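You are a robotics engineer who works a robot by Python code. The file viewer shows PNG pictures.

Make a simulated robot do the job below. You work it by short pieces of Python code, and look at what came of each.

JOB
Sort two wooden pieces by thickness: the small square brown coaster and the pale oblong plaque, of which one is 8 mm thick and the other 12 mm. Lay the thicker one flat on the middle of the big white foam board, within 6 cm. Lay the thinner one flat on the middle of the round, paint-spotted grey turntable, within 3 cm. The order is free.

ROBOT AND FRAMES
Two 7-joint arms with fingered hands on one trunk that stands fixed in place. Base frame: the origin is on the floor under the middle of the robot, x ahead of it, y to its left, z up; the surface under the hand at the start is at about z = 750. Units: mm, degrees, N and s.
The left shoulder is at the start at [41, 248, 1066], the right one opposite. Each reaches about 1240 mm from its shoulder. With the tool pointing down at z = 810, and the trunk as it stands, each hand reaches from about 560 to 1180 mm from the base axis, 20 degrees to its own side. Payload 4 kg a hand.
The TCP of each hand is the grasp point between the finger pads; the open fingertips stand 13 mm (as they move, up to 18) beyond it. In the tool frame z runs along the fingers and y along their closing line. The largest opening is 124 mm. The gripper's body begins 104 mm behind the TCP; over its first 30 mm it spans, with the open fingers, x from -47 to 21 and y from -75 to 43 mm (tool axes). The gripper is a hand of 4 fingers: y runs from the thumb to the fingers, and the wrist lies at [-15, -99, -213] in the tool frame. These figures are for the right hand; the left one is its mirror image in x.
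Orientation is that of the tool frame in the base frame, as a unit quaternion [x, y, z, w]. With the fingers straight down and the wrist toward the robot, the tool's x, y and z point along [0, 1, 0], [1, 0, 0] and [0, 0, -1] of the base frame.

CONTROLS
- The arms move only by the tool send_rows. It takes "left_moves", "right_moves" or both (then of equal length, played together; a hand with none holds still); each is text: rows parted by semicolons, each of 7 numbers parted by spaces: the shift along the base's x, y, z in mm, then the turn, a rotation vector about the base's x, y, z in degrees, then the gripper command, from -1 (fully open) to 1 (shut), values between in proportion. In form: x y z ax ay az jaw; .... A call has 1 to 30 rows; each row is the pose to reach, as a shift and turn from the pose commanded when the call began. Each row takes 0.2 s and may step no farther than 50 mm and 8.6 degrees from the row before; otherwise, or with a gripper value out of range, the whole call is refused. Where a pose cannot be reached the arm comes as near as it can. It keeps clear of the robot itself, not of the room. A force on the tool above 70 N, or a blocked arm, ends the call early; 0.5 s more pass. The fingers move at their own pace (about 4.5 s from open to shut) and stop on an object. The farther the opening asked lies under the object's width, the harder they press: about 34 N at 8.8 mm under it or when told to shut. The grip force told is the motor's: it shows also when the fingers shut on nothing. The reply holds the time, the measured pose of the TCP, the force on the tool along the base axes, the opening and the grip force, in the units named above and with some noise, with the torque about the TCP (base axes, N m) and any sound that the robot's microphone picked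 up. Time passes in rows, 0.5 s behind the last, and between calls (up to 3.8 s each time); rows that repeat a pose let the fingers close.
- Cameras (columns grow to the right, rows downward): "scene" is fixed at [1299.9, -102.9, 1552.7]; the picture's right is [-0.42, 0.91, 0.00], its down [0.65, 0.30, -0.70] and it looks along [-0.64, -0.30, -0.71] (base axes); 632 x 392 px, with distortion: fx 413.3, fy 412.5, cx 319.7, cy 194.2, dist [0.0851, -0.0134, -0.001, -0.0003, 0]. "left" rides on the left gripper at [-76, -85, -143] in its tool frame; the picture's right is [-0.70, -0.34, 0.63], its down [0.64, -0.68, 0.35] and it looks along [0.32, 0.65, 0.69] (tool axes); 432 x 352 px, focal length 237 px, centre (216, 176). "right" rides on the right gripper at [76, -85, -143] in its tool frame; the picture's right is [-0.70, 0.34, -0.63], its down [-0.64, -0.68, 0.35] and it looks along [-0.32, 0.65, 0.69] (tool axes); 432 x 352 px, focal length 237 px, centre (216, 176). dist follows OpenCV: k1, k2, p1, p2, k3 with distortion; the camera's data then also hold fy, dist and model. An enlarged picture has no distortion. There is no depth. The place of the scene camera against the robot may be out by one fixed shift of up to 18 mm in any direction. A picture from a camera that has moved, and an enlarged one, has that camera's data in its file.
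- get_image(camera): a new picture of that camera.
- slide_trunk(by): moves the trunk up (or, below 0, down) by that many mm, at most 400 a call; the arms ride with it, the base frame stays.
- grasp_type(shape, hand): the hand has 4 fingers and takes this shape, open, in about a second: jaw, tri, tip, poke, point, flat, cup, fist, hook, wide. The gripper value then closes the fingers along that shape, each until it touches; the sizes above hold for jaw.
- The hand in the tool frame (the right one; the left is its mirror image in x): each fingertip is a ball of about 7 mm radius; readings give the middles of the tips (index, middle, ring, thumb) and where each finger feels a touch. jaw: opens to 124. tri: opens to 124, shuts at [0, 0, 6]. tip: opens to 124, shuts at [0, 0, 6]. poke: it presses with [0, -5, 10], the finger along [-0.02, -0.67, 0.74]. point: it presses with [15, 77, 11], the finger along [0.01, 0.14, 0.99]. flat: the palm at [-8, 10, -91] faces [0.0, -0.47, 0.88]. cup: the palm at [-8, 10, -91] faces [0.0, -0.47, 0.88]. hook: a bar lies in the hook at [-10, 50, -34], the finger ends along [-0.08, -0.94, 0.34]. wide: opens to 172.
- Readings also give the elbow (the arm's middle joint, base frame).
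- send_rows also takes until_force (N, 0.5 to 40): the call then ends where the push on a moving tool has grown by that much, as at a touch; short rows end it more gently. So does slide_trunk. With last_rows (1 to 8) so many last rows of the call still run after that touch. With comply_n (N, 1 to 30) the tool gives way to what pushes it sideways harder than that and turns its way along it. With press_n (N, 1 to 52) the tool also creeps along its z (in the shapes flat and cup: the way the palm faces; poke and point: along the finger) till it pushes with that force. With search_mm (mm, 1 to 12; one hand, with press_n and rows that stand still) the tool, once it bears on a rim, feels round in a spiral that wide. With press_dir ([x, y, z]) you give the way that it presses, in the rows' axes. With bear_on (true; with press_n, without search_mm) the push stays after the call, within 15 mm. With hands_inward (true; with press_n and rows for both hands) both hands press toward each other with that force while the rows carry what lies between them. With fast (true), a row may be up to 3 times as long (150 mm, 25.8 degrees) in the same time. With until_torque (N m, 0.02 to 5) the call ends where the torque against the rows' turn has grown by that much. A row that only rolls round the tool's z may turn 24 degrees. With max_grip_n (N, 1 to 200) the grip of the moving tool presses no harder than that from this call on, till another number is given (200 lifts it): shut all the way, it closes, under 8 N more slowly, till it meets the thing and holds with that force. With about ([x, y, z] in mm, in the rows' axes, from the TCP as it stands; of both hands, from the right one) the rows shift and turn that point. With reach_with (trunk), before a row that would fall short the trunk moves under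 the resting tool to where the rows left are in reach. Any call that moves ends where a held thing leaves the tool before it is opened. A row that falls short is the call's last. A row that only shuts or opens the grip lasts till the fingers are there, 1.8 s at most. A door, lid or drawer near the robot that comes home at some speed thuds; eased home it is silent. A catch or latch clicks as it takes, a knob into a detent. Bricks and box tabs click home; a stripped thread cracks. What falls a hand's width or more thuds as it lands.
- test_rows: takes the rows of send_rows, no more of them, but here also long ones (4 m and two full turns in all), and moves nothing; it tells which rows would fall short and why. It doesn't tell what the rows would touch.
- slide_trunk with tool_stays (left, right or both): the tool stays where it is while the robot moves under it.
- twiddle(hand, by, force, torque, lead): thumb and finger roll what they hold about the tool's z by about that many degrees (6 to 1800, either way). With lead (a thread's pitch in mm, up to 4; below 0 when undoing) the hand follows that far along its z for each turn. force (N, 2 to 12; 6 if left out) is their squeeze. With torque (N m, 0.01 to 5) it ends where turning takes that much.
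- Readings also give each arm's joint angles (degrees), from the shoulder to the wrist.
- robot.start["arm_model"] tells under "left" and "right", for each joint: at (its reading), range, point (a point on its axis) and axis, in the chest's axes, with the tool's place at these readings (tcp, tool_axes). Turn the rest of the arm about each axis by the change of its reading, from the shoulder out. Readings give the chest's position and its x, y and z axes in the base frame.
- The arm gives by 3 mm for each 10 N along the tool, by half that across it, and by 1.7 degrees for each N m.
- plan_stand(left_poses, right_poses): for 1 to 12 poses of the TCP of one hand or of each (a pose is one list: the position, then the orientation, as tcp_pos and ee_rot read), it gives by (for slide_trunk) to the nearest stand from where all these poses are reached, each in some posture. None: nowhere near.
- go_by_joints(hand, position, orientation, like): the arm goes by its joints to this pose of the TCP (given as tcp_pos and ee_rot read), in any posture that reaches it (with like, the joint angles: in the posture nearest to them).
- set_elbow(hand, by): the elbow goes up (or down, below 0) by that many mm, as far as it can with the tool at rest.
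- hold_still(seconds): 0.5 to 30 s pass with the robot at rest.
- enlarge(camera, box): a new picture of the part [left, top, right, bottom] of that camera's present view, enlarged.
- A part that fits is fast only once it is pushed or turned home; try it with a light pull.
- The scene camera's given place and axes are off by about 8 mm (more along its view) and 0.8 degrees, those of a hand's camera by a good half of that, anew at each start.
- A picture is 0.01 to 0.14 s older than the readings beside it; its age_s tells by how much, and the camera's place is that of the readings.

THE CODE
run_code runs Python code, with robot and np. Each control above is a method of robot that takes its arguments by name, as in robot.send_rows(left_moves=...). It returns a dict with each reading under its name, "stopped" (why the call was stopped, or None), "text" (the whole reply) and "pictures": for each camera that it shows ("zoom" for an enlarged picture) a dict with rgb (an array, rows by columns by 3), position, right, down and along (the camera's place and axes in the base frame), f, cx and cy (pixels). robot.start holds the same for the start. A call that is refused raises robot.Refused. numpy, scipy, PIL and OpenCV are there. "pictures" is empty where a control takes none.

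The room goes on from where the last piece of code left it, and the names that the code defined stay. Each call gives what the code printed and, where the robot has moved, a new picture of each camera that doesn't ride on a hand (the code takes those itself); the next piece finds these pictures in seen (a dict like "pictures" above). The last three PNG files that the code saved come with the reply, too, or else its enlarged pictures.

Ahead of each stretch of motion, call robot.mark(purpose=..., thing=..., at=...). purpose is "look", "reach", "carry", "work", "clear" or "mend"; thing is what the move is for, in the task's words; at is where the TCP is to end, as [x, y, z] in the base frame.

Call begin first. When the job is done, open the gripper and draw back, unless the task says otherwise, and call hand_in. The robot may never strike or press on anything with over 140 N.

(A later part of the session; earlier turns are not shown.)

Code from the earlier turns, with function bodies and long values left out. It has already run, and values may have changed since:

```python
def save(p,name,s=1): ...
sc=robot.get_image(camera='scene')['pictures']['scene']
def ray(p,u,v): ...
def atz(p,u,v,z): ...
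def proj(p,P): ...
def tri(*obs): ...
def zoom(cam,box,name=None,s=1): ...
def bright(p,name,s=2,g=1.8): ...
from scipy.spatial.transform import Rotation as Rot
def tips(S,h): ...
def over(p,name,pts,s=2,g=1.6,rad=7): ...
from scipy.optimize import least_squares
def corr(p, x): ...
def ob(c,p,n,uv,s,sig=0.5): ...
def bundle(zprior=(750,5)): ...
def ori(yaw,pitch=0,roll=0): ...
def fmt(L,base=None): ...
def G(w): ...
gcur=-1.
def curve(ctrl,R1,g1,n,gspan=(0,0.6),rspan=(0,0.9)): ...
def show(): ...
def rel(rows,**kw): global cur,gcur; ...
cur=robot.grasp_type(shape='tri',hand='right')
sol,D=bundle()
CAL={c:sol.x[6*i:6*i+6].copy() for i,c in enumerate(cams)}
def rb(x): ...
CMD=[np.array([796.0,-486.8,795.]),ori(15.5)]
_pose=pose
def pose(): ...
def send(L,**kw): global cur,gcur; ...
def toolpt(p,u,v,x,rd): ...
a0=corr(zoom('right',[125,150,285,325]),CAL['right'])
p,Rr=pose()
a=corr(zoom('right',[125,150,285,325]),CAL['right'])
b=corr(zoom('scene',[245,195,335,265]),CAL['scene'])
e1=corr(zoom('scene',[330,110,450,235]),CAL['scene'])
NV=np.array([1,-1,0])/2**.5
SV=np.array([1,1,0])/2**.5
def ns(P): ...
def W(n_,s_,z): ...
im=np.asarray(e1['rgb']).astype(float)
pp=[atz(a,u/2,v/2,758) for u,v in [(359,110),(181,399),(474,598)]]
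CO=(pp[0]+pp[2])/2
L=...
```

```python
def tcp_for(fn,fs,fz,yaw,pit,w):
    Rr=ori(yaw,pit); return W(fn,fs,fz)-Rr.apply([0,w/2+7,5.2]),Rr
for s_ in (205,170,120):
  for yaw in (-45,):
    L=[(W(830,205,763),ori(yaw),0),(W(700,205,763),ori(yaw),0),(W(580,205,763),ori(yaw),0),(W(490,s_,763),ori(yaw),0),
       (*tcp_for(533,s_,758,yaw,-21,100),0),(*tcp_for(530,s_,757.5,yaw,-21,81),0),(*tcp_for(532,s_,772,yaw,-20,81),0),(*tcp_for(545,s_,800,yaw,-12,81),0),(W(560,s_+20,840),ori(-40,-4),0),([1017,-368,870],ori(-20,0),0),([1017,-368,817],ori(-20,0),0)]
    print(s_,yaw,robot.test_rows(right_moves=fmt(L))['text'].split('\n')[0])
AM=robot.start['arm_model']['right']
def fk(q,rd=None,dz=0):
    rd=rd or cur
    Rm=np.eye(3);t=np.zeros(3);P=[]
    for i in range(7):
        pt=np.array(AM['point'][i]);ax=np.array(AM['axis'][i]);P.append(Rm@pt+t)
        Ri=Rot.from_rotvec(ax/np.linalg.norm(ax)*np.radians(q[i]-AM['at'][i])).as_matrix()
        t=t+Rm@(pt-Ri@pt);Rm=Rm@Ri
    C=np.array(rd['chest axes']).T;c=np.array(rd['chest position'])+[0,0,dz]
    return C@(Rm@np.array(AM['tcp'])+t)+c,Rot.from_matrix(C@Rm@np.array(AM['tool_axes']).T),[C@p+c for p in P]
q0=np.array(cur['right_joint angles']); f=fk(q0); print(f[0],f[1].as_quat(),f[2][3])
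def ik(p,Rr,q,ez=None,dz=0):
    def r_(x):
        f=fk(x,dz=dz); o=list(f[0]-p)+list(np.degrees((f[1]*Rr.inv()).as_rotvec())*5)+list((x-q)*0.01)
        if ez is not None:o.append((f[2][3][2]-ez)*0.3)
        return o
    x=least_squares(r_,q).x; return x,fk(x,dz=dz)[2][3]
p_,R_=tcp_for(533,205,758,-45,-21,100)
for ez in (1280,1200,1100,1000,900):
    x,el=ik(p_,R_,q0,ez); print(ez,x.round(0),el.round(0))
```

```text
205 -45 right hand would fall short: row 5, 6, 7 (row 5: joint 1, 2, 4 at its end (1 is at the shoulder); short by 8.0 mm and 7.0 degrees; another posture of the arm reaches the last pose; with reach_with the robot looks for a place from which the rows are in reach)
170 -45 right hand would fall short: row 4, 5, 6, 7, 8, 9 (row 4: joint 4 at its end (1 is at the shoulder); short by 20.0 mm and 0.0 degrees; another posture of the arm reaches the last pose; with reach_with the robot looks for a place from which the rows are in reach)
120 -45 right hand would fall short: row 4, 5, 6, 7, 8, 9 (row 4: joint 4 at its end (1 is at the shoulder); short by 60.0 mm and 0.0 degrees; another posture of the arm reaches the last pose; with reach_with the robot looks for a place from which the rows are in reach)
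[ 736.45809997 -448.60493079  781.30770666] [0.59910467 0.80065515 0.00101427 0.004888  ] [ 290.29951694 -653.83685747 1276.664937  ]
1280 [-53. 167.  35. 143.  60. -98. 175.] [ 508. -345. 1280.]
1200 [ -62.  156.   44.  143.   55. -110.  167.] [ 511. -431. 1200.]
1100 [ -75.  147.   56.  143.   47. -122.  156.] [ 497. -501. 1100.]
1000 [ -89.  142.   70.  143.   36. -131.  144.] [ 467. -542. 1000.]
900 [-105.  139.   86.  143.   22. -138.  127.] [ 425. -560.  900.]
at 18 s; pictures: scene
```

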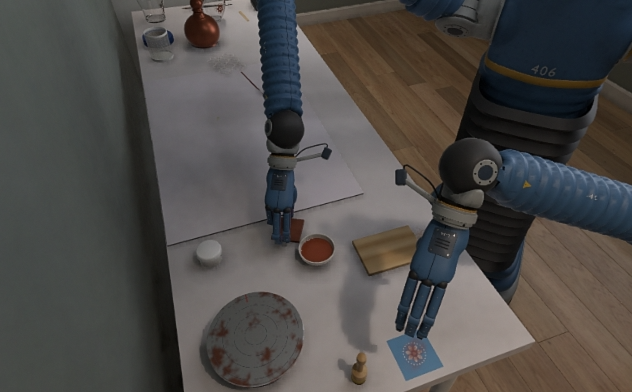

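```python
poses=[tcp_for(533,225,758,-45,-21,100),tcp_for(540,225,790,-45,-18,81),tcp_for(565,320,790,-45,-16,108),(np.array([1017,-368,815.]),ori(-10)),(np.array([448,-778,767.]),ori(-45)),(np.array([738,-453,762.]),ori(16)),(W(635,340,762),ori(44))]
print(robot.plan_stand(right_poses=[list(map(float,p))+list(map(float,R_.as_quat())) for p,R_ in poses])['text'])
rng=np.array(AM['range'])
for dz in (100,160,220):
    print('dz',dz)
    for i,(p_,R_) in enumerate(poses):
        best=None
        for ez in (1300,1200,1100,1000):
            x,el=ik(p_,R_,q0,ez+dz-50,dz); m=min((x-rng[:,0]).min(),(rng[:,1]-x).min()); err=np.linalg.norm(fk(x,dz=dz)[0]-p_)
            if err<2 and (best is None or m>best[0]): best=(round(m),x.round(0).tolist(),el.round(0).tolist())
        print(i,best)
```

```text
by: 0.0
dz 100
0 (-14, [-80.0, 153.0, 49.0, 135.0, 41.0, -117.0, 161.0], [520.0, -456.0, 1150.0])
1 (-8, [-68.0, 155.0, 43.0, 137.0, 49.0, -106.0, 164.0], [519.0, -441.0, 1250.0])
2 (-12, [-69.0, 159.0, 48.0, 126.0, 53.0, -101.0, 156.0], [531.0, -408.0, 1250.0])
3 (-4, [-68.0, 151.0, 40.0, 63.0, 91.0, -31.0, 54.0], [504.0, -475.0, 1250.0])
4 (29, [99.0, 108.0, -113.0, 115.0, 42.0, -53.0, 73.0], [-82.0, -752.0, 1150.0])
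5 (12, [-46.0, 135.0, 11.0, 103.0, 28.0, -8.0, 95.0], [368.0, -610.0, 1350.0])
6 (2, [-64.0, 132.0, 44.0, 112.0, 61.0, -22.0, 40.0], [404.0, -613.0, 1250.0])
dz 160
0 (-14, [-80.0, 160.0, 40.0, 130.0, 42.0, -110.0, 169.0], [540.0, -401.0, 1210.0])
1 (-14, [-80.0, 151.0, 47.0, 133.0, 39.0, -112.0, 159.0], [512.0, -473.0, 1210.0])
2 (-15, [-81.0, 155.0, 53.0, 123.0, 43.0, -107.0, 152.0], [528.0, -436.0, 1210.0])
3 (-13, [-68.0, 160.0, 23.0, 60.0, 106.0, -19.0, 53.0], [529.0, -413.0, 1310.0])
4 (32, [34.0, 103.0, -67.0, 112.0, 32.0, -39.0, 99.0], [19.0, -760.0, 1310.0])
5 (6, [-60.0, 125.0, 28.0, 100.0, 47.0, -15.0, 64.0], [345.0, -663.0, 1310.0])
6 (1, [-65.0, 138.0, 36.0, 109.0, 41.0, -15.0, 61.0], [437.0, -576.0, 1310.0])
dz 220
0 (-23, [-80.0, 170.0, 30.0, 125.0, 45.0, -102.0, 178.0], [559.0, -320.0, 1270.0])
1 (-14, [-80.0, 159.0, 38.0, 128.0, 40.0, -105.0, 168.0], [536.0, -416.0, 1270.0])
2 (-14, [-80.0, 161.0, 45.0, 118.0, 44.0, -100.0, 159.0], [544.0, -388.0, 1270.0])
3 (-14, [-80.0, 152.0, 48.0, 56.0, 81.0, -29.0, 57.0], [514.0, -469.0, 1270.0])
4 (36, [-3.0, 103.0, -41.0, 108.0, 21.0, -35.0, 117.0], [88.0, -759.0, 1370.0])
5 (3, [-63.0, 133.0, 20.0, 96.0, 3.0, -11.0, 115.0], [400.0, -617.0, 1370.0])
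6 (0, [-66.0, 146.0, 27.0, 106.0, -2.0, -12.0, 109.0], [479.0, -520.0, 1370.0])
at 18 s; pictures: scene
```

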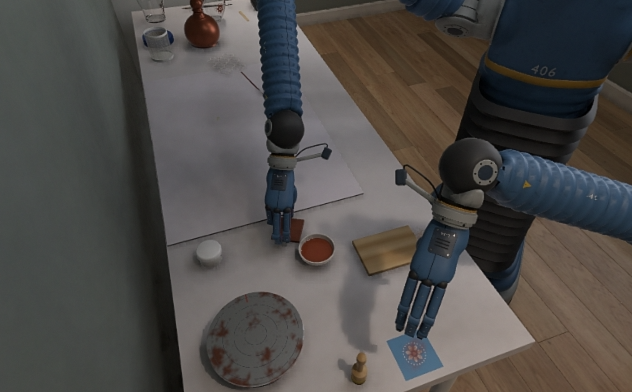

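```python
def margin(p,Rr,qs,dz=0):
    best=(-99,)
    for q in qs:
        for ez in range(900,1451,50):
            x,el=ik(p,Rr,q,ez,dz); m=min((x-rng[:,0]).min(),(rng[:,1]-x).min()); err=np.linalg.norm(fk(x,dz=dz)[0]-p)
            if err<2 and m>best[0]: best=(round(m),x.round(0).tolist(),el.round(0).tolist())
    return best
for yaw in (-25,-15,-5):
  for s_ in (205,260):
    d=np.array([np.cos(np.radians(yaw+45)),np.sin(np.radians(yaw+45))]); c=np.array([465+43*d[0]-14,s_]); f=c+43*d
    L=[(W(830,205,763),ori(yaw),0),(W(700,205,763),ori(yaw),0),(W(560,205,763),ori(yaw),0),(W(*c,763),ori(yaw),0),
       (*tcp_for(*f,758,yaw,-21,100),0),(*tcp_for(*f,757.5,yaw,-21,81),0),(*tcp_for(*f,772,yaw,-20,81),0),(*tcp_for(*f,800,yaw,-12,81),0),(W(560,s_+20,840),ori(yaw,-4),0),([1017,-368,870],ori(yaw,0),0),([1017,-368,817],ori(yaw,0),0)]
    print(s_,yaw,c,robot.test_rows(right_moves=fmt(L))['text'].split('\n')[0])
    print('   ',margin(*L[4][:2],[q0]),margin(*L[4][:2],[np.array([87,30,-65,120,41,-92,58.])]))
```

```text
205 -25 [491.40678269 205.        ] right hand would fall short: row 4, 5, 6, 7, 8, 9, 11 (row 4: joint 4 at its end (1 is at the shoulder); short by 13.0 mm and 0.0 degrees; another posture of the arm reaches the last pose; with reach_with the robot looks for a place from which the rows are in reach)
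    (-5, [-67.0, 145.0, 45.0, 149.0, 28.0, -109.0, 144.0], [475.0, -525.0, 1150.0]) (-5, [72.0, 50.0, -93.0, 149.0, 7.0, -120.0, 107.0], [368.0, -619.0, 900.0])
260 -25 [491.40678269 260.        ] right hand would fall short: row 5, 6, 11 (row 5: joint 1, 2, 4 at its end (1 is at the shoulder); short by 5.0 mm and 4.0 degrees; another posture of the arm reaches the last pose; with reach_with the robot looks for a place from which the rows are in reach)
    (-2, [-68.0, 149.0, 49.0, 143.0, 33.0, -107.0, 142.0], [494.0, -494.0, 1150.0]) (1, [99.0, 39.0, -117.0, 143.0, 25.0, -114.0, 129.0], [468.0, -547.0, 1050.0])
205 -15 [488.23909236 205.        ] right hand would fall short: row 4, 5, 6, 7, 8, 9 (row 4: joint 4 at its end (1 is at the shoulder); short by 25.0 mm and 0.0 degrees; another posture of the arm reaches the last pose; with reach_with the robot looks for a place from which the rows are in reach)
    (-7, [-73.0, 135.0, 49.0, 151.0, 15.0, -105.0, 128.0], [432.0, -592.0, 1100.0]) (-7, [69.0, 55.0, -91.0, 151.0, 2.0, -109.0, 99.0], [330.0, -649.0, 900.0])
260 -15 [488.23909236 260.        ] right hand would fall short: row 5, 6, 7, 8 (row 5: joint 2, 4 at its end (1 is at the shoulder); short by 11.0 mm and 10.0 degrees; another posture of the arm reaches the last pose; with reach_with the robot looks for a place from which the rows are in reach)
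    (-2, [-67.0, 145.0, 47.0, 146.0, 23.0, -101.0, 135.0], [475.0, -525.0, 1150.0]) (-2, [124.0, 23.0, -146.0, 146.0, 28.0, -94.0, 150.0], [493.0, -434.0, 1250.0])
205 -5 [483.93991105 205.        ] right hand would fall short: row 4, 5, 6, 7, 8, 9 (row 4: joint 4 at its end (1 is at the shoulder); short by 35.0 mm and 0.0 degrees; another posture of the arm reaches the last pose; with reach_with the robot looks for a place from which the rows are in reach)
    (-8, [-72.0, 130.0, 46.0, 152.0, 7.0, -95.0, 119.0], [397.0, -627.0, 1100.0]) (-8, [64.0, 60.0, -86.0, 152.0, 0.0, -97.0, 91.0], [285.0, -677.0, 900.0])
260 -5 [483.93991105 260.        ] right hand would fall short: row 5, 6, 7, 8 (row 5: joint 4 at its end (1 is at the shoulder); short by 16.0 mm and 14.0 degrees; another posture of the arm reaches the last pose; with reach_with the robot looks for a place from which the rows are in reach)
    (-3, [-66.0, 140.0, 44.0, 147.0, 14.0, -93.0, 127.0], [452.0, -558.0, 1150.0]) (-3, [70.0, 53.0, -89.0, 147.0, 4.0, -99.0, 92.0], [343.0, -639.0, 900.0])
at 18 s; pictures: scene
```

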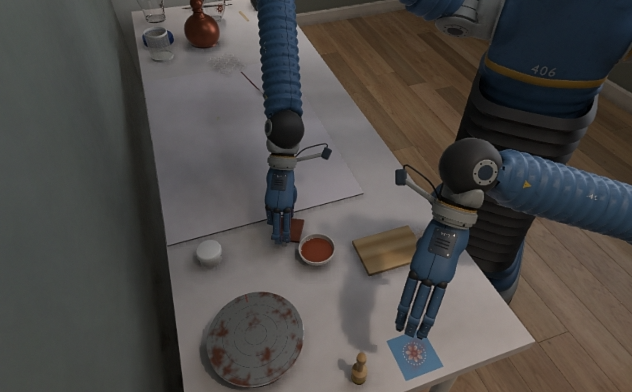

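```python
qn=np.array([87,30,-65,120,41,-92,58.])
for dz in (80,140,200):
  print('dz',dz)
  for yaw in (-15,0):
    d=np.array([np.cos(np.radians(yaw+45)),np.sin(np.radians(yaw+45))]); c=np.array([465+43*d[0]-14,225]); f=c+43*d
    for z in (758,795):
        P_=tcp_for(*f,z,yaw,-21 if z<760 else -15,100); print(' co',yaw,z,margin(*P_,[q0],dz),margin(*P_,[qn],dz)[0])
    c=np.array([465+58*d[0]-14,330]); f=c+58*d
    P_=tcp_for(*f,758,yaw,-16,120); print(' pl',yaw,margin(*P_,[q0],dz),margin(*P_,[qn],dz)[0])
  for yaw in (0,20): print(' tt',yaw,margin(np.array([1017,-368,815.]),ori(yaw),[q0],dz))
```

```text
dz 80
 co -15 758 (-5, [-71.0, 149.0, 35.0, 144.0, 14.0, -101.0, 145.0], [499.0, -494.0, 1200.0]) 0
 co -15 795 (-3, [-64.0, 145.0, 38.0, 147.0, 23.0, -94.0, 140.0], [471.0, -524.0, 1250.0]) -3
 pl -15 (-6, [-72.0, 151.0, 47.0, 133.0, 25.0, -91.0, 135.0], [506.0, -479.0, 1200.0]) 11
 co 0 758 (-4, [-70.0, 142.0, 31.0, 145.0, -1.0, -90.0, 133.0], [464.0, -549.0, 1200.0]) -1
 co 0 795 (-4, [-69.0, 133.0, 42.0, 148.0, 10.0, -84.0, 120.0], [413.0, -610.0, 1200.0]) -4
 pl 0 (-5, [-65.0, 152.0, 37.0, 135.0, 16.0, -78.0, 133.0], [501.0, -473.0, 1250.0]) 9
 tt 0 (-5, [-65.0, 152.0, 36.0, 62.0, 107.0, -26.0, 33.0], [500.0, -473.0, 1250.0])
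 tt 20 (-6, [-72.0, 146.0, 51.0, 58.0, 121.0, -30.0, -7.0], [489.0, -510.0, 1200.0])
dz 140
 co -15 758 (-12, [-72.0, 159.0, 27.0, 139.0, 14.0, -100.0, 156.0], [532.0, -420.0, 1250.0]) 5
 co -15 795 (-6, [-72.0, 146.0, 37.0, 142.0, 17.0, -95.0, 141.0], [485.0, -519.0, 1250.0]) 2
 pl -15 (-10, [-73.0, 157.0, 39.0, 128.0, 23.0, -88.0, 143.0], [528.0, -432.0, 1250.0]) 16
 co 0 758 (-6, [-72.0, 153.0, 23.0, 140.0, -3.0, -92.0, 145.0], [510.0, -473.0, 1250.0]) 4
 co 0 795 (-1, [-65.0, 148.0, 27.0, 144.0, 5.0, -84.0, 139.0], [483.0, -510.0, 1300.0]) 0
 pl 0 (-6, [-72.0, 152.0, 37.0, 131.0, 10.0, -79.0, 134.0], [512.0, -470.0, 1250.0]) 13
 tt 0 (-7, [-73.0, 150.0, 45.0, 60.0, 96.0, -27.0, 37.0], [503.0, -486.0, 1250.0])
 tt 20 (-7, [-73.0, 151.0, 41.0, 55.0, 137.0, -24.0, -16.0], [507.0, -480.0, 1250.0])
dz 200
 co -15 758 (-13, [-79.0, 159.0, 26.0, 133.0, 10.0, -100.0, 156.0], [535.0, -418.0, 1250.0]) 11
 co -15 795 (-7, [-73.0, 154.0, 29.0, 137.0, 15.0, -93.0, 151.0], [519.0, -456.0, 1300.0]) 7
 pl -15 (-14, [-80.0, 157.0, 39.0, 124.0, 18.0, -88.0, 143.0], [530.0, -431.0, 1250.0]) 20
 co 0 758 (-13, [-79.0, 153.0, 24.0, 134.0, -7.0, -92.0, 145.0], [513.0, -471.0, 1250.0]) 10
 co 0 795 (-7, [-73.0, 149.0, 27.0, 139.0, 0.0, -85.0, 140.0], [495.0, -504.0, 1300.0]) 5
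 pl 0 (-14, [-74.0, 161.0, 29.0, 126.0, 8.0, -78.0, 144.0], [539.0, -403.0, 1300.0]) 18
 tt 0 (-9, [-74.0, 156.0, 32.0, 56.0, 110.0, -18.0, 34.0], [525.0, -442.0, 1300.0])
 tt 20 (-14, [-73.0, 158.0, 23.0, 51.0, 178.0, -19.0, -43.0], [532.0, -424.0, 1300.0])
at 18 s; pictures: none, as the robot has not moved
```

```python
robot.mark(purpose='mend',thing='small square brown coaster',at=[738,-452,830])
cur=robot.slide_trunk(by=190); print(cur['text'])
CMD[0],CMD[1]=_pose()
q0=np.array(cur['right_joint angles']); print(fk(q0)[0])
for yaw in (-30,-15):
    d=np.array([np.cos(np.radians(yaw+45)),np.sin(np.radians(yaw+45))]); c=np.array([465+43*d[0]-14,215]); f=c+43*d
    for z in (758,795):
        P_=tcp_for(*f,z,yaw,-21 if z<760 else -15,100); print(' co',yaw,z,margin(*P_,[qn]))
    print(' tt',margin(np.array([1017,-368,815.]),ori(yaw),[qn]))
for ez in (1050,1100,1150,1200,1250,1300):
    x,el=ik(np.array([738,-452,830.]),ori(16.4),qn,ez); 
    tr=np.array([fk(q0+(x-q0)*u)[0] for u in np.linspace(0,1,7)])
    print(ez,x.round(0),el.round(0),tr.round(0).tolist())
```

```text
t: 21.1
left_tcp_pos: [880.0, -117.4, 1106.9]
left_ee_rot: [0.708, 0.707, -0.003, -0.003]
left_contact_force: [1.0, -0.2, -0.1]
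left_wrist_torque: [0.05, 0.02, 0.01]
left_finger_gap: 123.4
left_grasp_force: 0.1
left_shape: jaw
left_fingertips: [[-7.6, 68.6, 5.0], [9.5, 69.4, 5.3], [25.7, 70.3, 0.2], [0.5, -68.8, 0.8]]
left_joint angles: [68.2, -0.1, -44.7, 74.7, 21.3, -97.1, 43.2]
left_elbow: [503.8, 222.8, 1090.9]
right_tcp_pos: [739.2, -450.9, 961.8]
right_ee_rot: [0.598, 0.801, 0.001, 0.0]
right_contact_force: [-0.1, 0.0, -0.2]
right_wrist_torque: [0.0, 0.02, 0.01]
right_finger_gap: 61.5
right_grasp_force: 0.0
right_shape: tri
right_fingertips: [[8.5, 38.1, 5.4], [-8.2, 38.4, 4.4], [-23.3, -10.2, -65.5], [-0.8, -39.1, 5.6]]
right_joint angles: [-48.3, 126.9, 21.9, 103.1, 85.0, -19.6, 33.3]
right_elbow: [274.9, -655.9, 1450.7]
trunk travel left (down, up): [-419.0, 59.0]
chest position: [-20.6, -4.3, 1262.1]
chest axes: [[0.9999, 0.0001, -0.0152], [0.0, 1.0, 0.0041], [0.0152, -0.0041, 0.9999]]
[ 735.81869811 -448.74135202  969.23746921]
 co -30 758 (10, [25.0, 43.0, -70.0, 129.0, -21.0, -105.0, 94.0], [190.0, -578.0, 900.0])
 co -30 795 (11, [85.0, 37.0, -130.0, 133.0, 20.0, -104.0, 141.0], [442.0, -537.0, 1200.0])
 tt (46, [62.0, 24.0, -52.0, 48.0, 26.0, -65.0, 52.0], [453.0, -430.0, 1050.0])
 co -15 758 (12, [78.0, 41.0, -132.0, 132.0, -2.0, -99.0, 130.0], [411.0, -565.0, 1150.0])
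 co -15 795 (8, [85.0, 42.0, -132.0, 136.0, 8.0, -94.0, 129.0], [412.0, -579.0, 1200.0])
 tt (47, [77.0, 30.0, -92.0, 49.0, 59.0, -47.0, 48.0], [468.0, -478.0, 1150.0])
1050 [ 37.  60. -43.  98.  58. -55.  13.] [ 205. -683. 1050.] [[736.0, -449.0, 969.0], [698.0, -607.0, 1002.0], [645.0, -702.0, 985.0], [615.0, -727.0, 930.0], [624.0, -684.0, 867.0], [671.0, -587.0, 827.0], [738.0, -452.0, 830.0]]
1100 [ 47.  64. -58.  98.  61. -49.  18.] [ 216. -700. 1100.] [[736.0, -449.0, 969.0], [694.0, -614.0, 1005.0], [638.0, -712.0, 986.0], [607.0, -733.0, 927.0], [620.0, -684.0, 862.0], [671.0, -583.0, 824.0], [738.0, -452.0, 830.0]]
1150 [ 61.  66. -76.  98.  63. -43.  22.] [ 230. -709. 1150.] [[736.0, -449.0, 969.0], [689.0, -626.0, 1007.0], [626.0, -726.0, 985.0], [595.0, -741.0, 919.0], [614.0, -681.0, 851.0], [670.0, -573.0, 817.0], [738.0, -452.0, 830.0]]
1200 [ 76.  66. -96.  98.  65. -37.  27.] [ 246. -710. 1200.] [[736.0, -449.0, 969.0], [681.0, -641.0, 1009.0], [610.0, -742.0, 979.0], [581.0, -744.0, 902.0], [609.0, -668.0, 832.0], [671.0, -555.0, 806.0], [738.0, -452.0, 830.0]]
1250 [  91.   65. -116.   98.   66.  -31.   32.] [ 266. -704. 1250.] [[736.0, -449.0, 969.0], [672.0, -656.0, 1009.0], [594.0, -753.0, 965.0], [571.0, -736.0, 875.0], [609.0, -639.0, 806.0], [674.0, -524.0, 791.0], [738.0, -452.0, 830.0]]
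1300 [ 103.   61. -133.   98.   66.  -24.   38.] [ 289. -689. 1300.] [[736.0, -449.0, 969.0], [662.0, -668.0, 1004.0], [580.0, -756.0, 943.0], [566.0, -713.0, 841.0], [614.0, -594.0, 776.0], [678.0, -482.0, 774.0], [738.0, -452.0, 830.0]]
at 21 s; pictures: scene
```

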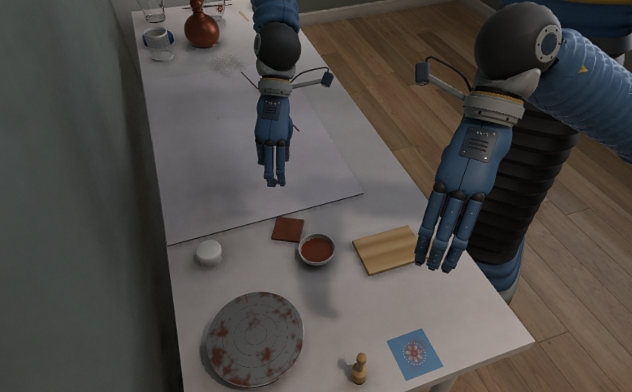

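```python
tgt=np.array([737.5,-452,835.]); x,el=ik(tgt,ori(16.4),qn,1060)
try:
    cur=robot.go_by_joints(hand='right',position=tgt.tolist(),orientation=ori(16.4).as_quat().tolist(),like=x.round(1).tolist()); show()
    CMD[0],CMD[1]=tgt,ori(16.4)
except robot.Refused as ex: print('refused',ex)
```

```text
t 27.0 stopped None
right_tcp_pos: [737.6, -451.0, 835.2]
right_ee_rot: [0.6, 0.8, 0.001, 0.001]
right_contact_force: [0.2, 0.1, -0.2]
right_wrist_torque: [0.02, -0.02, -0.03]
right_finger_gap: 62.0
right_grasp_force: 0.1
right_shape: tri
right_fingertips: [[8.5, 38.1, 5.4], [-8.2, 38.4, 4.4], [-23.3, -10.2, -65.5], [-0.8, -39.1, 5.6]]
right_joint angles: [38.1, 60.6, -43.9, 99.2, 57.8, -55.0, 14.8]
right_elbow: [202.4, -687.7, 1059.7]
chest position: [-20.9, -4.6, 1260.9]
tips [[771.8, -432.2, 829.9], [776.8, -448.1, 830.9], [734.1, -476.3, 900.7], [700.3, -462.7, 829.5]]
at 27 s; pictures: scene
```

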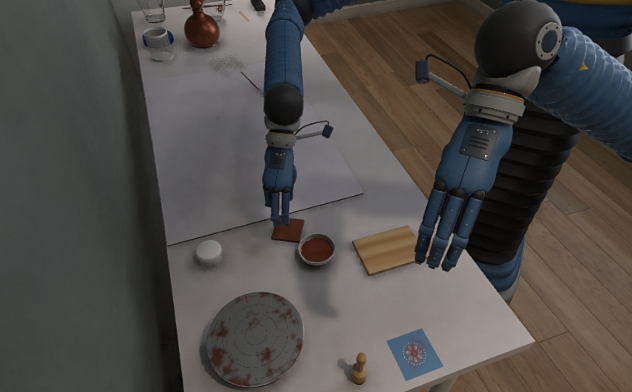

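```python
for yaw in (-45,-35,-25):
    d=np.array([np.cos(np.radians(yaw+45)),np.sin(np.radians(yaw+45))]); c=np.array([465+43*d[0]-16,210]); f=c+43*d
    L=[([737,-452,763],ori(16),0),(W(830,205,763),ori(yaw),0),(W(700,205,763),ori(yaw),0),(W(560,205,763),ori(yaw),0),(W(*c,763),ori(yaw),0),
       (*tcp_for(*f,758,yaw,-21,100),0),(*tcp_for(*f,757.5,yaw,-21,81),0),(*tcp_for(*f,772,yaw,-20,81),0),(*tcp_for(*f,800,yaw,-12,81),0),(W(560,230,840),ori(yaw,-4),0),([1017,-368,870],ori(yaw,0),0),([1017,-368,817],ori(yaw,0),0),([1017,-368,870],ori(yaw,0),0)]
    c=np.array([465+58*d[0]-16,310]); f=c+58*d
    L+=[(W(635,340,850),ori(44),0),(W(635,340,763),ori(44),0),(W(570,320,763),ori(0),0),(W(*c,763),ori(yaw),0),(*tcp_for(*f,758,yaw,-16,124),0),(*tcp_for(*f,800,yaw,-12,108),0),([448,-778,830],ori(-45,0),0),([448,-778,768],ori(-45,0),0)]
    print(yaw,robot.test_rows(right_moves=fmt(L))['text'].split('\n')[0])
rp=robot.get_image(camera='right')['pictures']['right']
over(corr(rp,CAL['right']),'a.png',pp+[D['pl%d'%i] for i in range(3)],3,1.4,rad=3)
b=corr(zoom('scene',[260,190,440,290]),CAL['scene']);over(b,'b.png',pp+[D['pl%d'%i] for i in range(3)],2,1.4,rad=3)
```

```text
-45 every row is in reach
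-35 every row is in reach
-25 every row is in reach
at 27 s; pictures: scene, a.png, b.png
```

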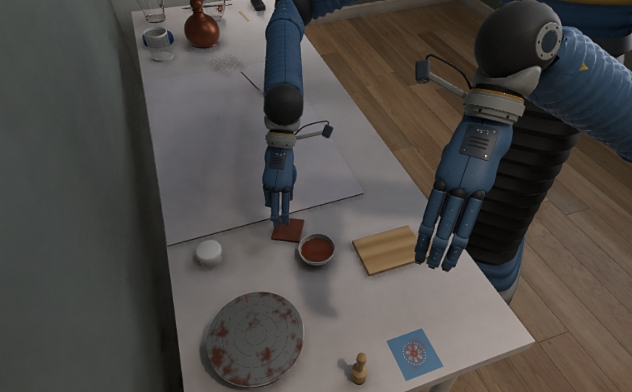

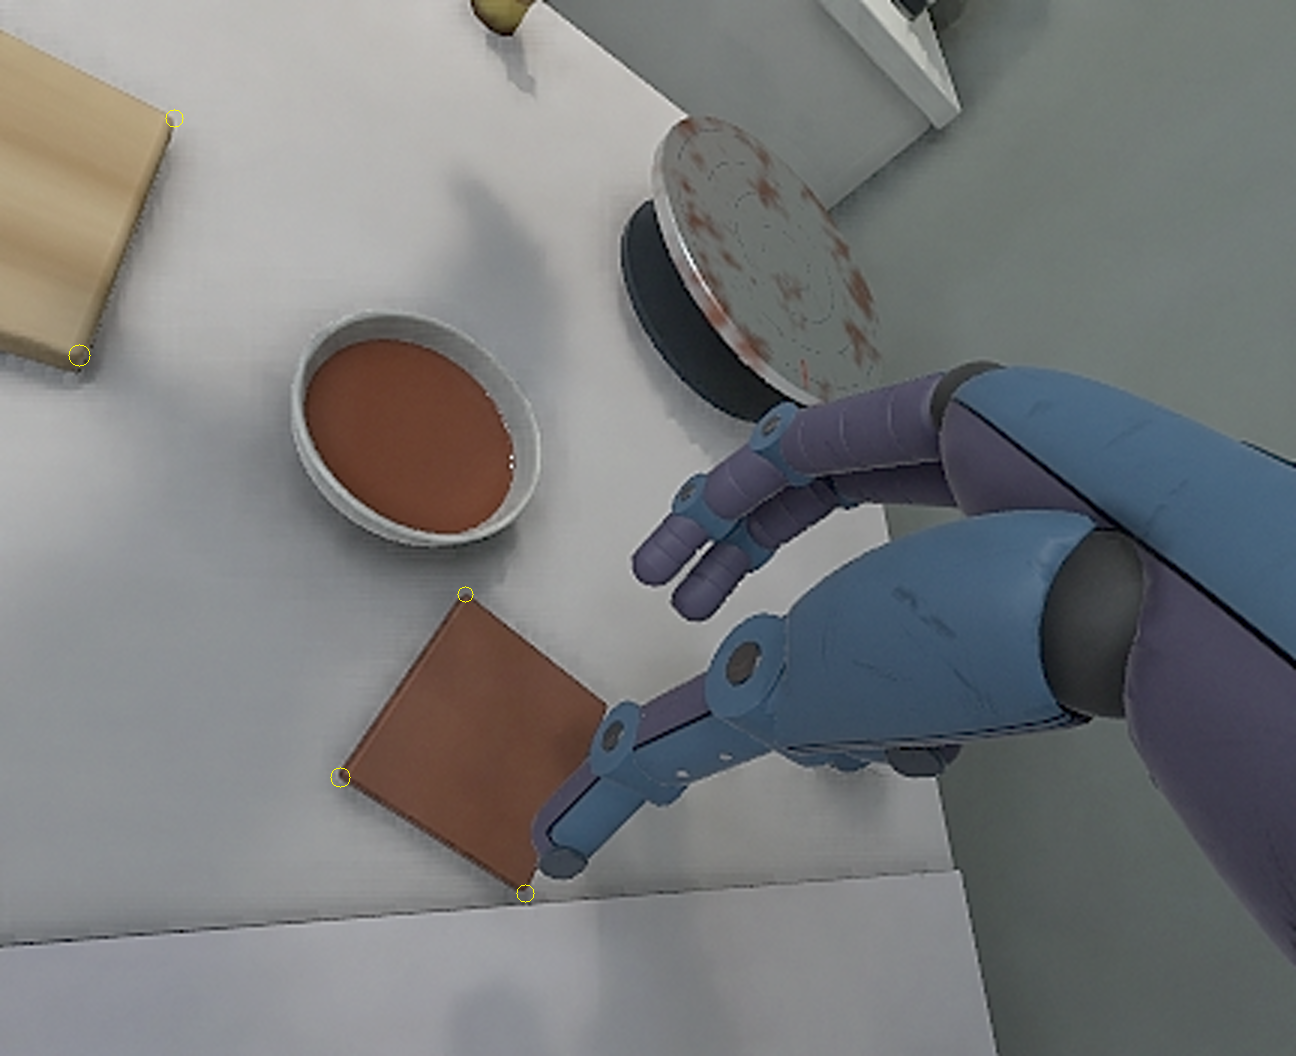

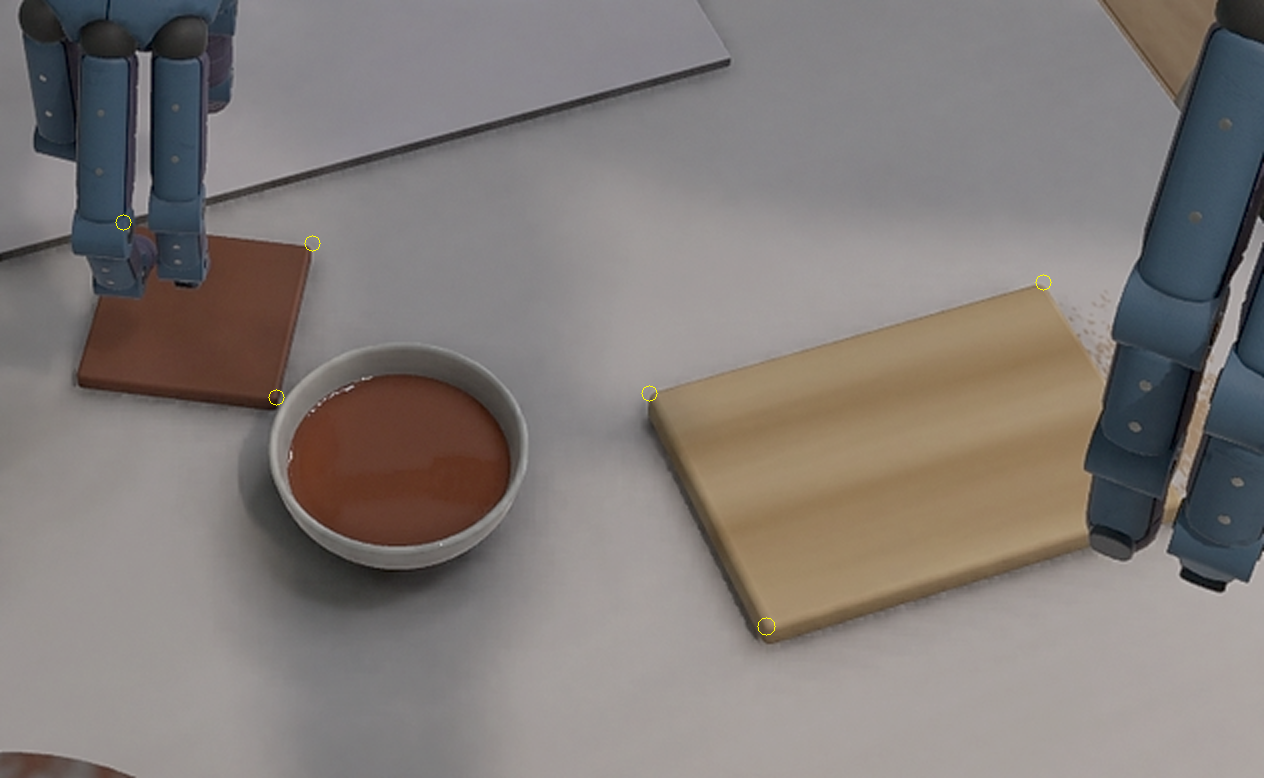

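```python
robot.mark(purpose='reach',thing='small square brown coaster',at=[737,-452,763])
send(curve([[737.3,-452.3,771]],ori(16.4),G(81),6,gspan=(0,0.3)))
p,Rr=pose()
e=p-np.array(cur['right_tcp_pos']); print(e)
if cur['right_finger_gap']>78 and np.linalg.norm(e[:2])<3.5:
    send([(p+[e[0]*.5,e[1]*.5,e[2]-d],Rr,gcur) for d in [3,5.5,7,8,9,10,11,12]],until_force=3)
    p,Rr=pose()
    if cur['stopped'] and p[2]<765:
        send([(p,Rr,G(64))]*2,max_grip_n=4)
        if cur['right_grasp_force']>2:
            robot.mark(purpose='work',thing='small square brown coaster',at=W(492,210,763).round().tolist())
            send(curve([W(838,207,p[2]),W(815,205,p[2])],ori(-35),gcur,11,rspan=(0,1)),press_n=2)
a=corr(zoom('right',[110,130,300,340]),CAL['right']);bright(a,'a.png',2,1.5)
b=corr(zoom('scene',[245,190,345,270]),CAL['scene']);bright(b,'b.png')
```

```text
t 28.4 stopped None
right_tcp_pos: [737.1, -452.0, 770.1]
right_ee_rot: [0.6, 0.8, 0.001, 0.0]
right_contact_force: [-0.9, -0.7, 0.2]
right_wrist_torque: [-0.03, 0.0, -0.03]
right_finger_gap: 80.6
right_grasp_force: 0.0
right_shape: tri
right_fingertips: [[9.1, 47.8, 4.8], [-9.0, 47.5, 5.9], [-23.3, -10.2, -65.5], [0.2, -49.2, 3.7]]
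right_joint angles: [34.8, 58.4, -44.9, 95.6, 55.2, -50.3, 13.8]
right_elbow: [197.9, -677.8, 1033.4]
right joints allow a turn about the tool's z of: [110.0, -180.0]
chest position: [-20.7, -4.6, 1261.1]
tips [[780.4, -429.9, 765.4], [785.2, -447.3, 764.3], [733.8, -477.3, 835.6], [689.8, -465.6, 766.3]]
cmd [ 737.3 -452.3  771. ] rot err [ 0.09 -0.07 -0.14]
[ 0.2 -0.3  0.9]
t 30.6 stopped stopped in row 8 (right hand): the force on the tool changed by as much as was asked; the commanded pose now lies on the row's line, as far along as the tool got
right_tcp_pos: [737.9, -452.6, 763.1]
right_ee_rot: [0.6, 0.8, 0.002, 0.001]
right_contact_force: [0.0, 0.6, 0.4]
right_wrist_torque: [0.01, -0.06, 0.0]
right_finger_gap: 80.9
right_grasp_force: 0.0
right_shape: tri
right_fingertips: [[9.0, 47.9, 5.3], [-9.0, 47.5, 5.9], [-23.3, -10.2, -65.5], [0.2, -49.2, 3.7]]
right_touch: [[12.5, 49.2, 13.2], [-13.9, 46.6, 13.7], -, -]
right_joint angles: [34.4, 58.0, -45.0, 95.0, 54.9, -49.6, 13.5]
right_elbow: [200.4, -675.7, 1031.7]
right joints allow a turn about the tool's z of: [110.0, -180.0]
chest position: [-20.9, -4.5, 1261.1]
stopped in row 8 (right hand): the force on the tool changed by as much as was asked; the commanded pose now lies on the row's line, as far along as the tool got
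tips [[781.4, -430.5, 758.0], [786.0, -447.9, 757.4], [734.4, -478.0, 828.5], [690.6, -466.2, 759.2]]
cmd [ 737.9 -452.6  763.1] rot err [0. 0. 0.]
t 31.8 stopped None
right_tcp_pos: [738.9, -451.6, 763.0]
right_ee_rot: [0.6, 0.8, 0.002, 0.001]
right_contact_force: [-0.1, -0.7, 2.0]
right_mean force: [-0.27, 0.06, 1.24]
right_wrist_torque: [-0.01, 0.06, 0.01]
right_finger_gap: 71.0
right_grasp_force: 3.7
right_shape: tri
right_fingertips: [[9.6, 42.5, 4.9], [-9.7, 42.2, 4.3], [-23.0, -9.8, -73.2], [-0.2, -41.7, 5.9]]
right_touch: [[9.1, 36.6, 5.1], [-9.0, 36.8, 5.6], -, [0.3, -36.3, 7.3]]
right_joint angles: [34.5, 58.0, -45.0, 95.0, 55.0, -49.8, 13.5]
right_elbow: [196.2, -675.8, 1031.8]
right joints allow a turn about the tool's z of: [110.0, -180.0]
chest position: [-21.0, -4.5, 1261.1]
tips [[777.0, -430.5, 758.3], [782.1, -449.1, 758.9], [735.6, -476.6, 836.1], [698.9, -463.5, 756.9]]
cmd [ 737.9 -452.6  763.1] rot err [0. 0. 0.]
t 34.6 stopped None
right_tcp_pos: [720.7, -430.4, 761.8]
right_ee_rot: [0.886, 0.464, -0.002, -0.004]
right_contact_force: [0.5, -1.2, 1.3]
right_wrist_torque: [0.0, -0.02, 0.01]
right_finger_gap: 68.2
right_grasp_force: 3.6
right_shape: tri
right_fingertips: [[9.6, 42.5, 4.9], [-8.9, 40.8, 4.4], [-24.3, -8.4, -76.0], [0.4, -42.2, 5.2]]
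right_touch: [[10.4, 39.1, 9.8], [-8.6, 35.3, 4.8], -, [0.7, -33.6, 5.6]]
right_joint angles: [29.5, 48.9, -38.3, 101.7, 20.9, -81.4, 69.3]
right_elbow: [211.1, -626.2, 960.6]
right joints allow a turn about the tool's z of: [100.0, -230.0]
chest position: [-22.1, -4.7, 1260.8]
tips [[761.1, -446.7, 756.5], [749.1, -460.9, 757.0], [700.5, -446.0, 837.9], [686.2, -406.0, 757.0]]
cmd [ 721.2 -431.3  763.1] rot err [0.3  0.41 0.28]
at 35 s; pictures: scene, a.png, b.png
```

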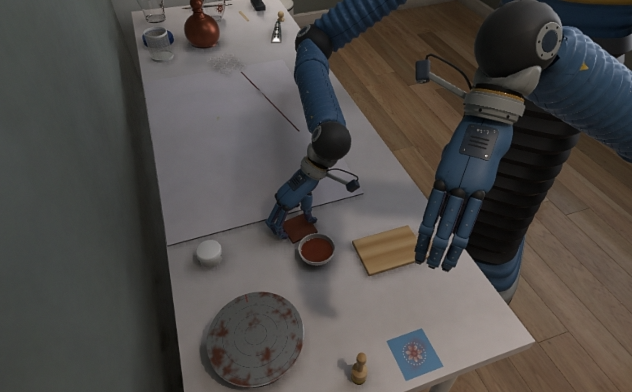

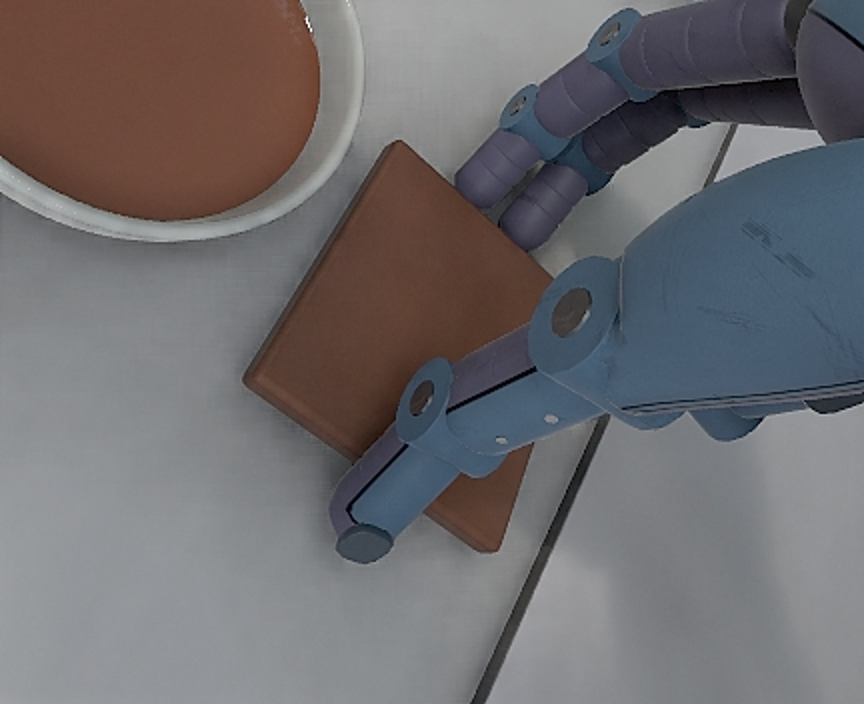

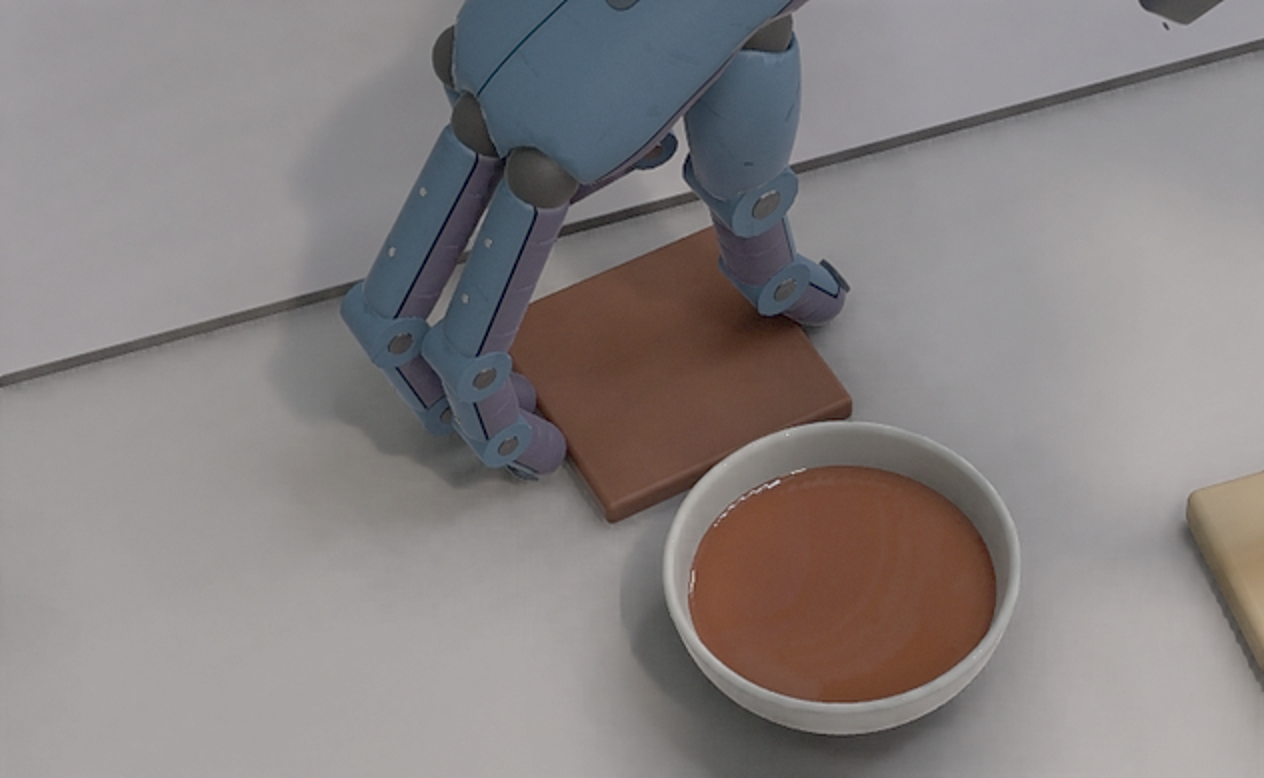

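```python
CMD[0][2]=761.8
p,Rr=pose()
send(curve([W(700,203,p[2]),W(495,212,p[2])],ori(-38),gcur,20,rspan=(0,0.5)),press_n=2)
a=corr(zoom('right',[90,130,320,352]),CAL['right']);bright(a,'a.png',3,1.5)
b=corr(zoom('scene',[350,150,450,230]),CAL['scene']);bright(b,'b.png')
print(ns(cur['right_tcp_pos']))
```

```text
t 39.1 stopped None
right_tcp_pos: [499.2, -200.0, 763.1]
right_ee_rot: [0.899, 0.438, -0.003, -0.004]
right_contact_force: [-0.1, 0.0, 2.0]
right_wrist_torque: [0.0, -0.02, -0.03]
right_finger_gap: 67.4
right_grasp_force: 4.4
right_shape: tri
right_fingertips: [[8.1, 41.5, 5.4], [-8.9, 41.0, 5.1], [-24.3, -8.4, -76.0], [0.4, -42.2, 5.2]]
right_touch: [[9.3, 39.1, 8.9], [-9.4, 36.5, 4.3], -, [-0.5, -34.0, 6.0]]
right_joint angles: [18.2, 37.9, -47.2, 129.2, 1.7, -109.6, 86.6]
right_elbow: [165.5, -547.8, 862.3]
right joints allow a turn about the tool's z of: [10.0, -290.0]
chest position: [-23.2, -3.6, 1261.2]
tips [[536.8, -219.2, 757.3], [526.0, -232.3, 757.6], [478.3, -214.3, 839.2], [466.2, -173.7, 758.3]]
cmd [ 499.9 -200.1  761.8] rot err [ 0.26  0.51 -0.05]
[494.40906141 211.56634893 763.1       ]
at 39 s; pictures: scene, a.png, b.png
```

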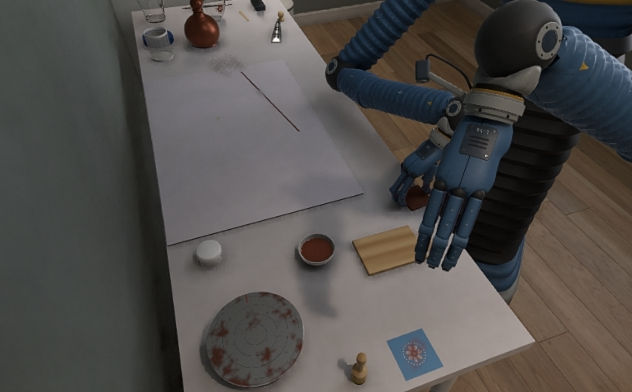

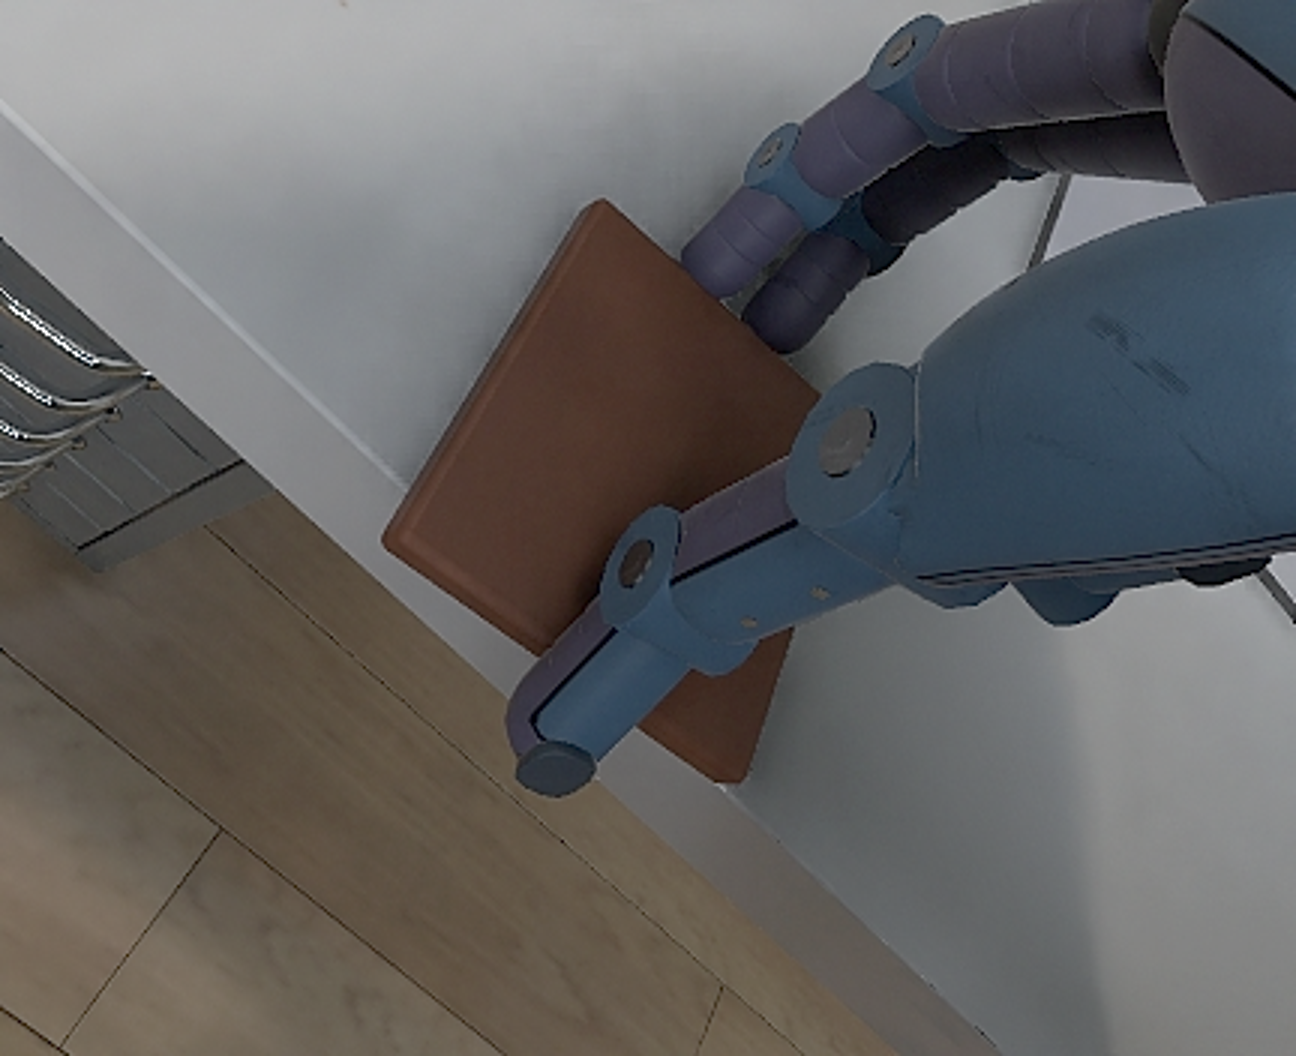

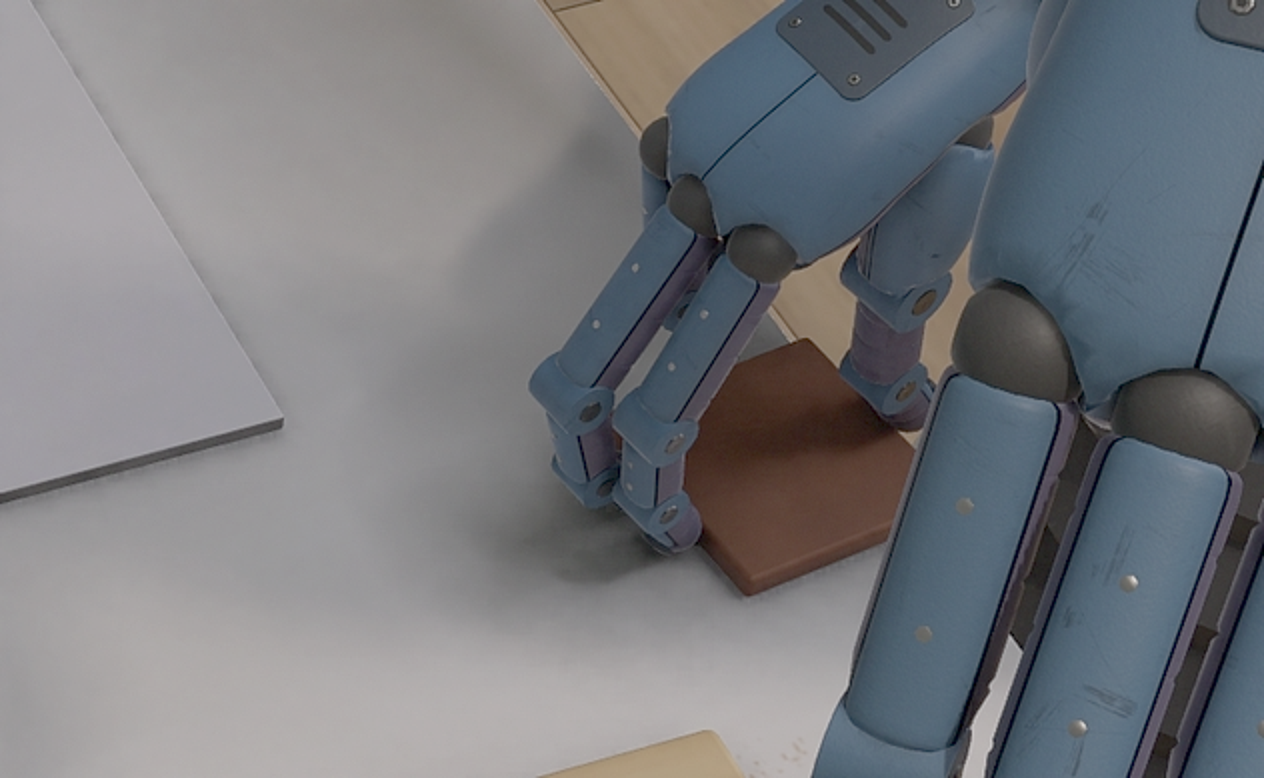

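```python
cur=robot.set_elbow(hand='right',by=150); show()
a=corr(zoom('right',[90,130,320,352]),CAL['right']);bright(a,'a.png',3,1.5)
print(ns(cur['right_tcp_pos']))
for u,v in [(603,195),(395,537),(745,786)]: print(ns(atz(a,u/3,v/3,758)).round(1))
for u,v in [(0,104),(400,484),(985,1036)]: print(ns(atz(a,u/3,v/3,750)).round(1))
```

```text
t 41.1 stopped None
right_tcp_pos: [499.4, -200.3, 763.1]
right_ee_rot: [0.899, 0.438, -0.003, -0.003]
right_contact_force: [-0.3, -0.2, 2.4]
right_wrist_torque: [0.04, -0.01, 0.06]
right_finger_gap: 67.2
right_grasp_force: 3.9
right_shape: tri
right_fingertips: [[9.5, 40.1, 5.9], [-7.9, 40.9, 5.3], [-24.3, -8.4, -76.0], [0.2, -41.1, 4.9]]
right_touch: [[10.3, 39.0, 9.2], [-9.4, 35.8, 4.6], -, [1.0, -34.6, 5.8]]
right_joint angles: [47.4, 48.5, -81.2, 129.2, 19.5, -104.8, 112.7]
right_elbow: [288.3, -611.5, 1013.9]
chest position: [-22.7, -3.9, 1261.7]
tips [[536.8, -217.5, 756.9], [526.7, -231.7, 757.5], [478.4, -214.5, 839.2], [467.1, -174.8, 758.5]]
[494.7626148  211.49563825 763.1       ]
[524.3 249.2 758. ]
[455.8 241.2 758. ]
[464.2 172.9 758. ]
[465.6 316.8 750. ]
[465.2 243.3 750. ]
[464.7 100.  750. ]
at 41 s; pictures: scene, a.png
```

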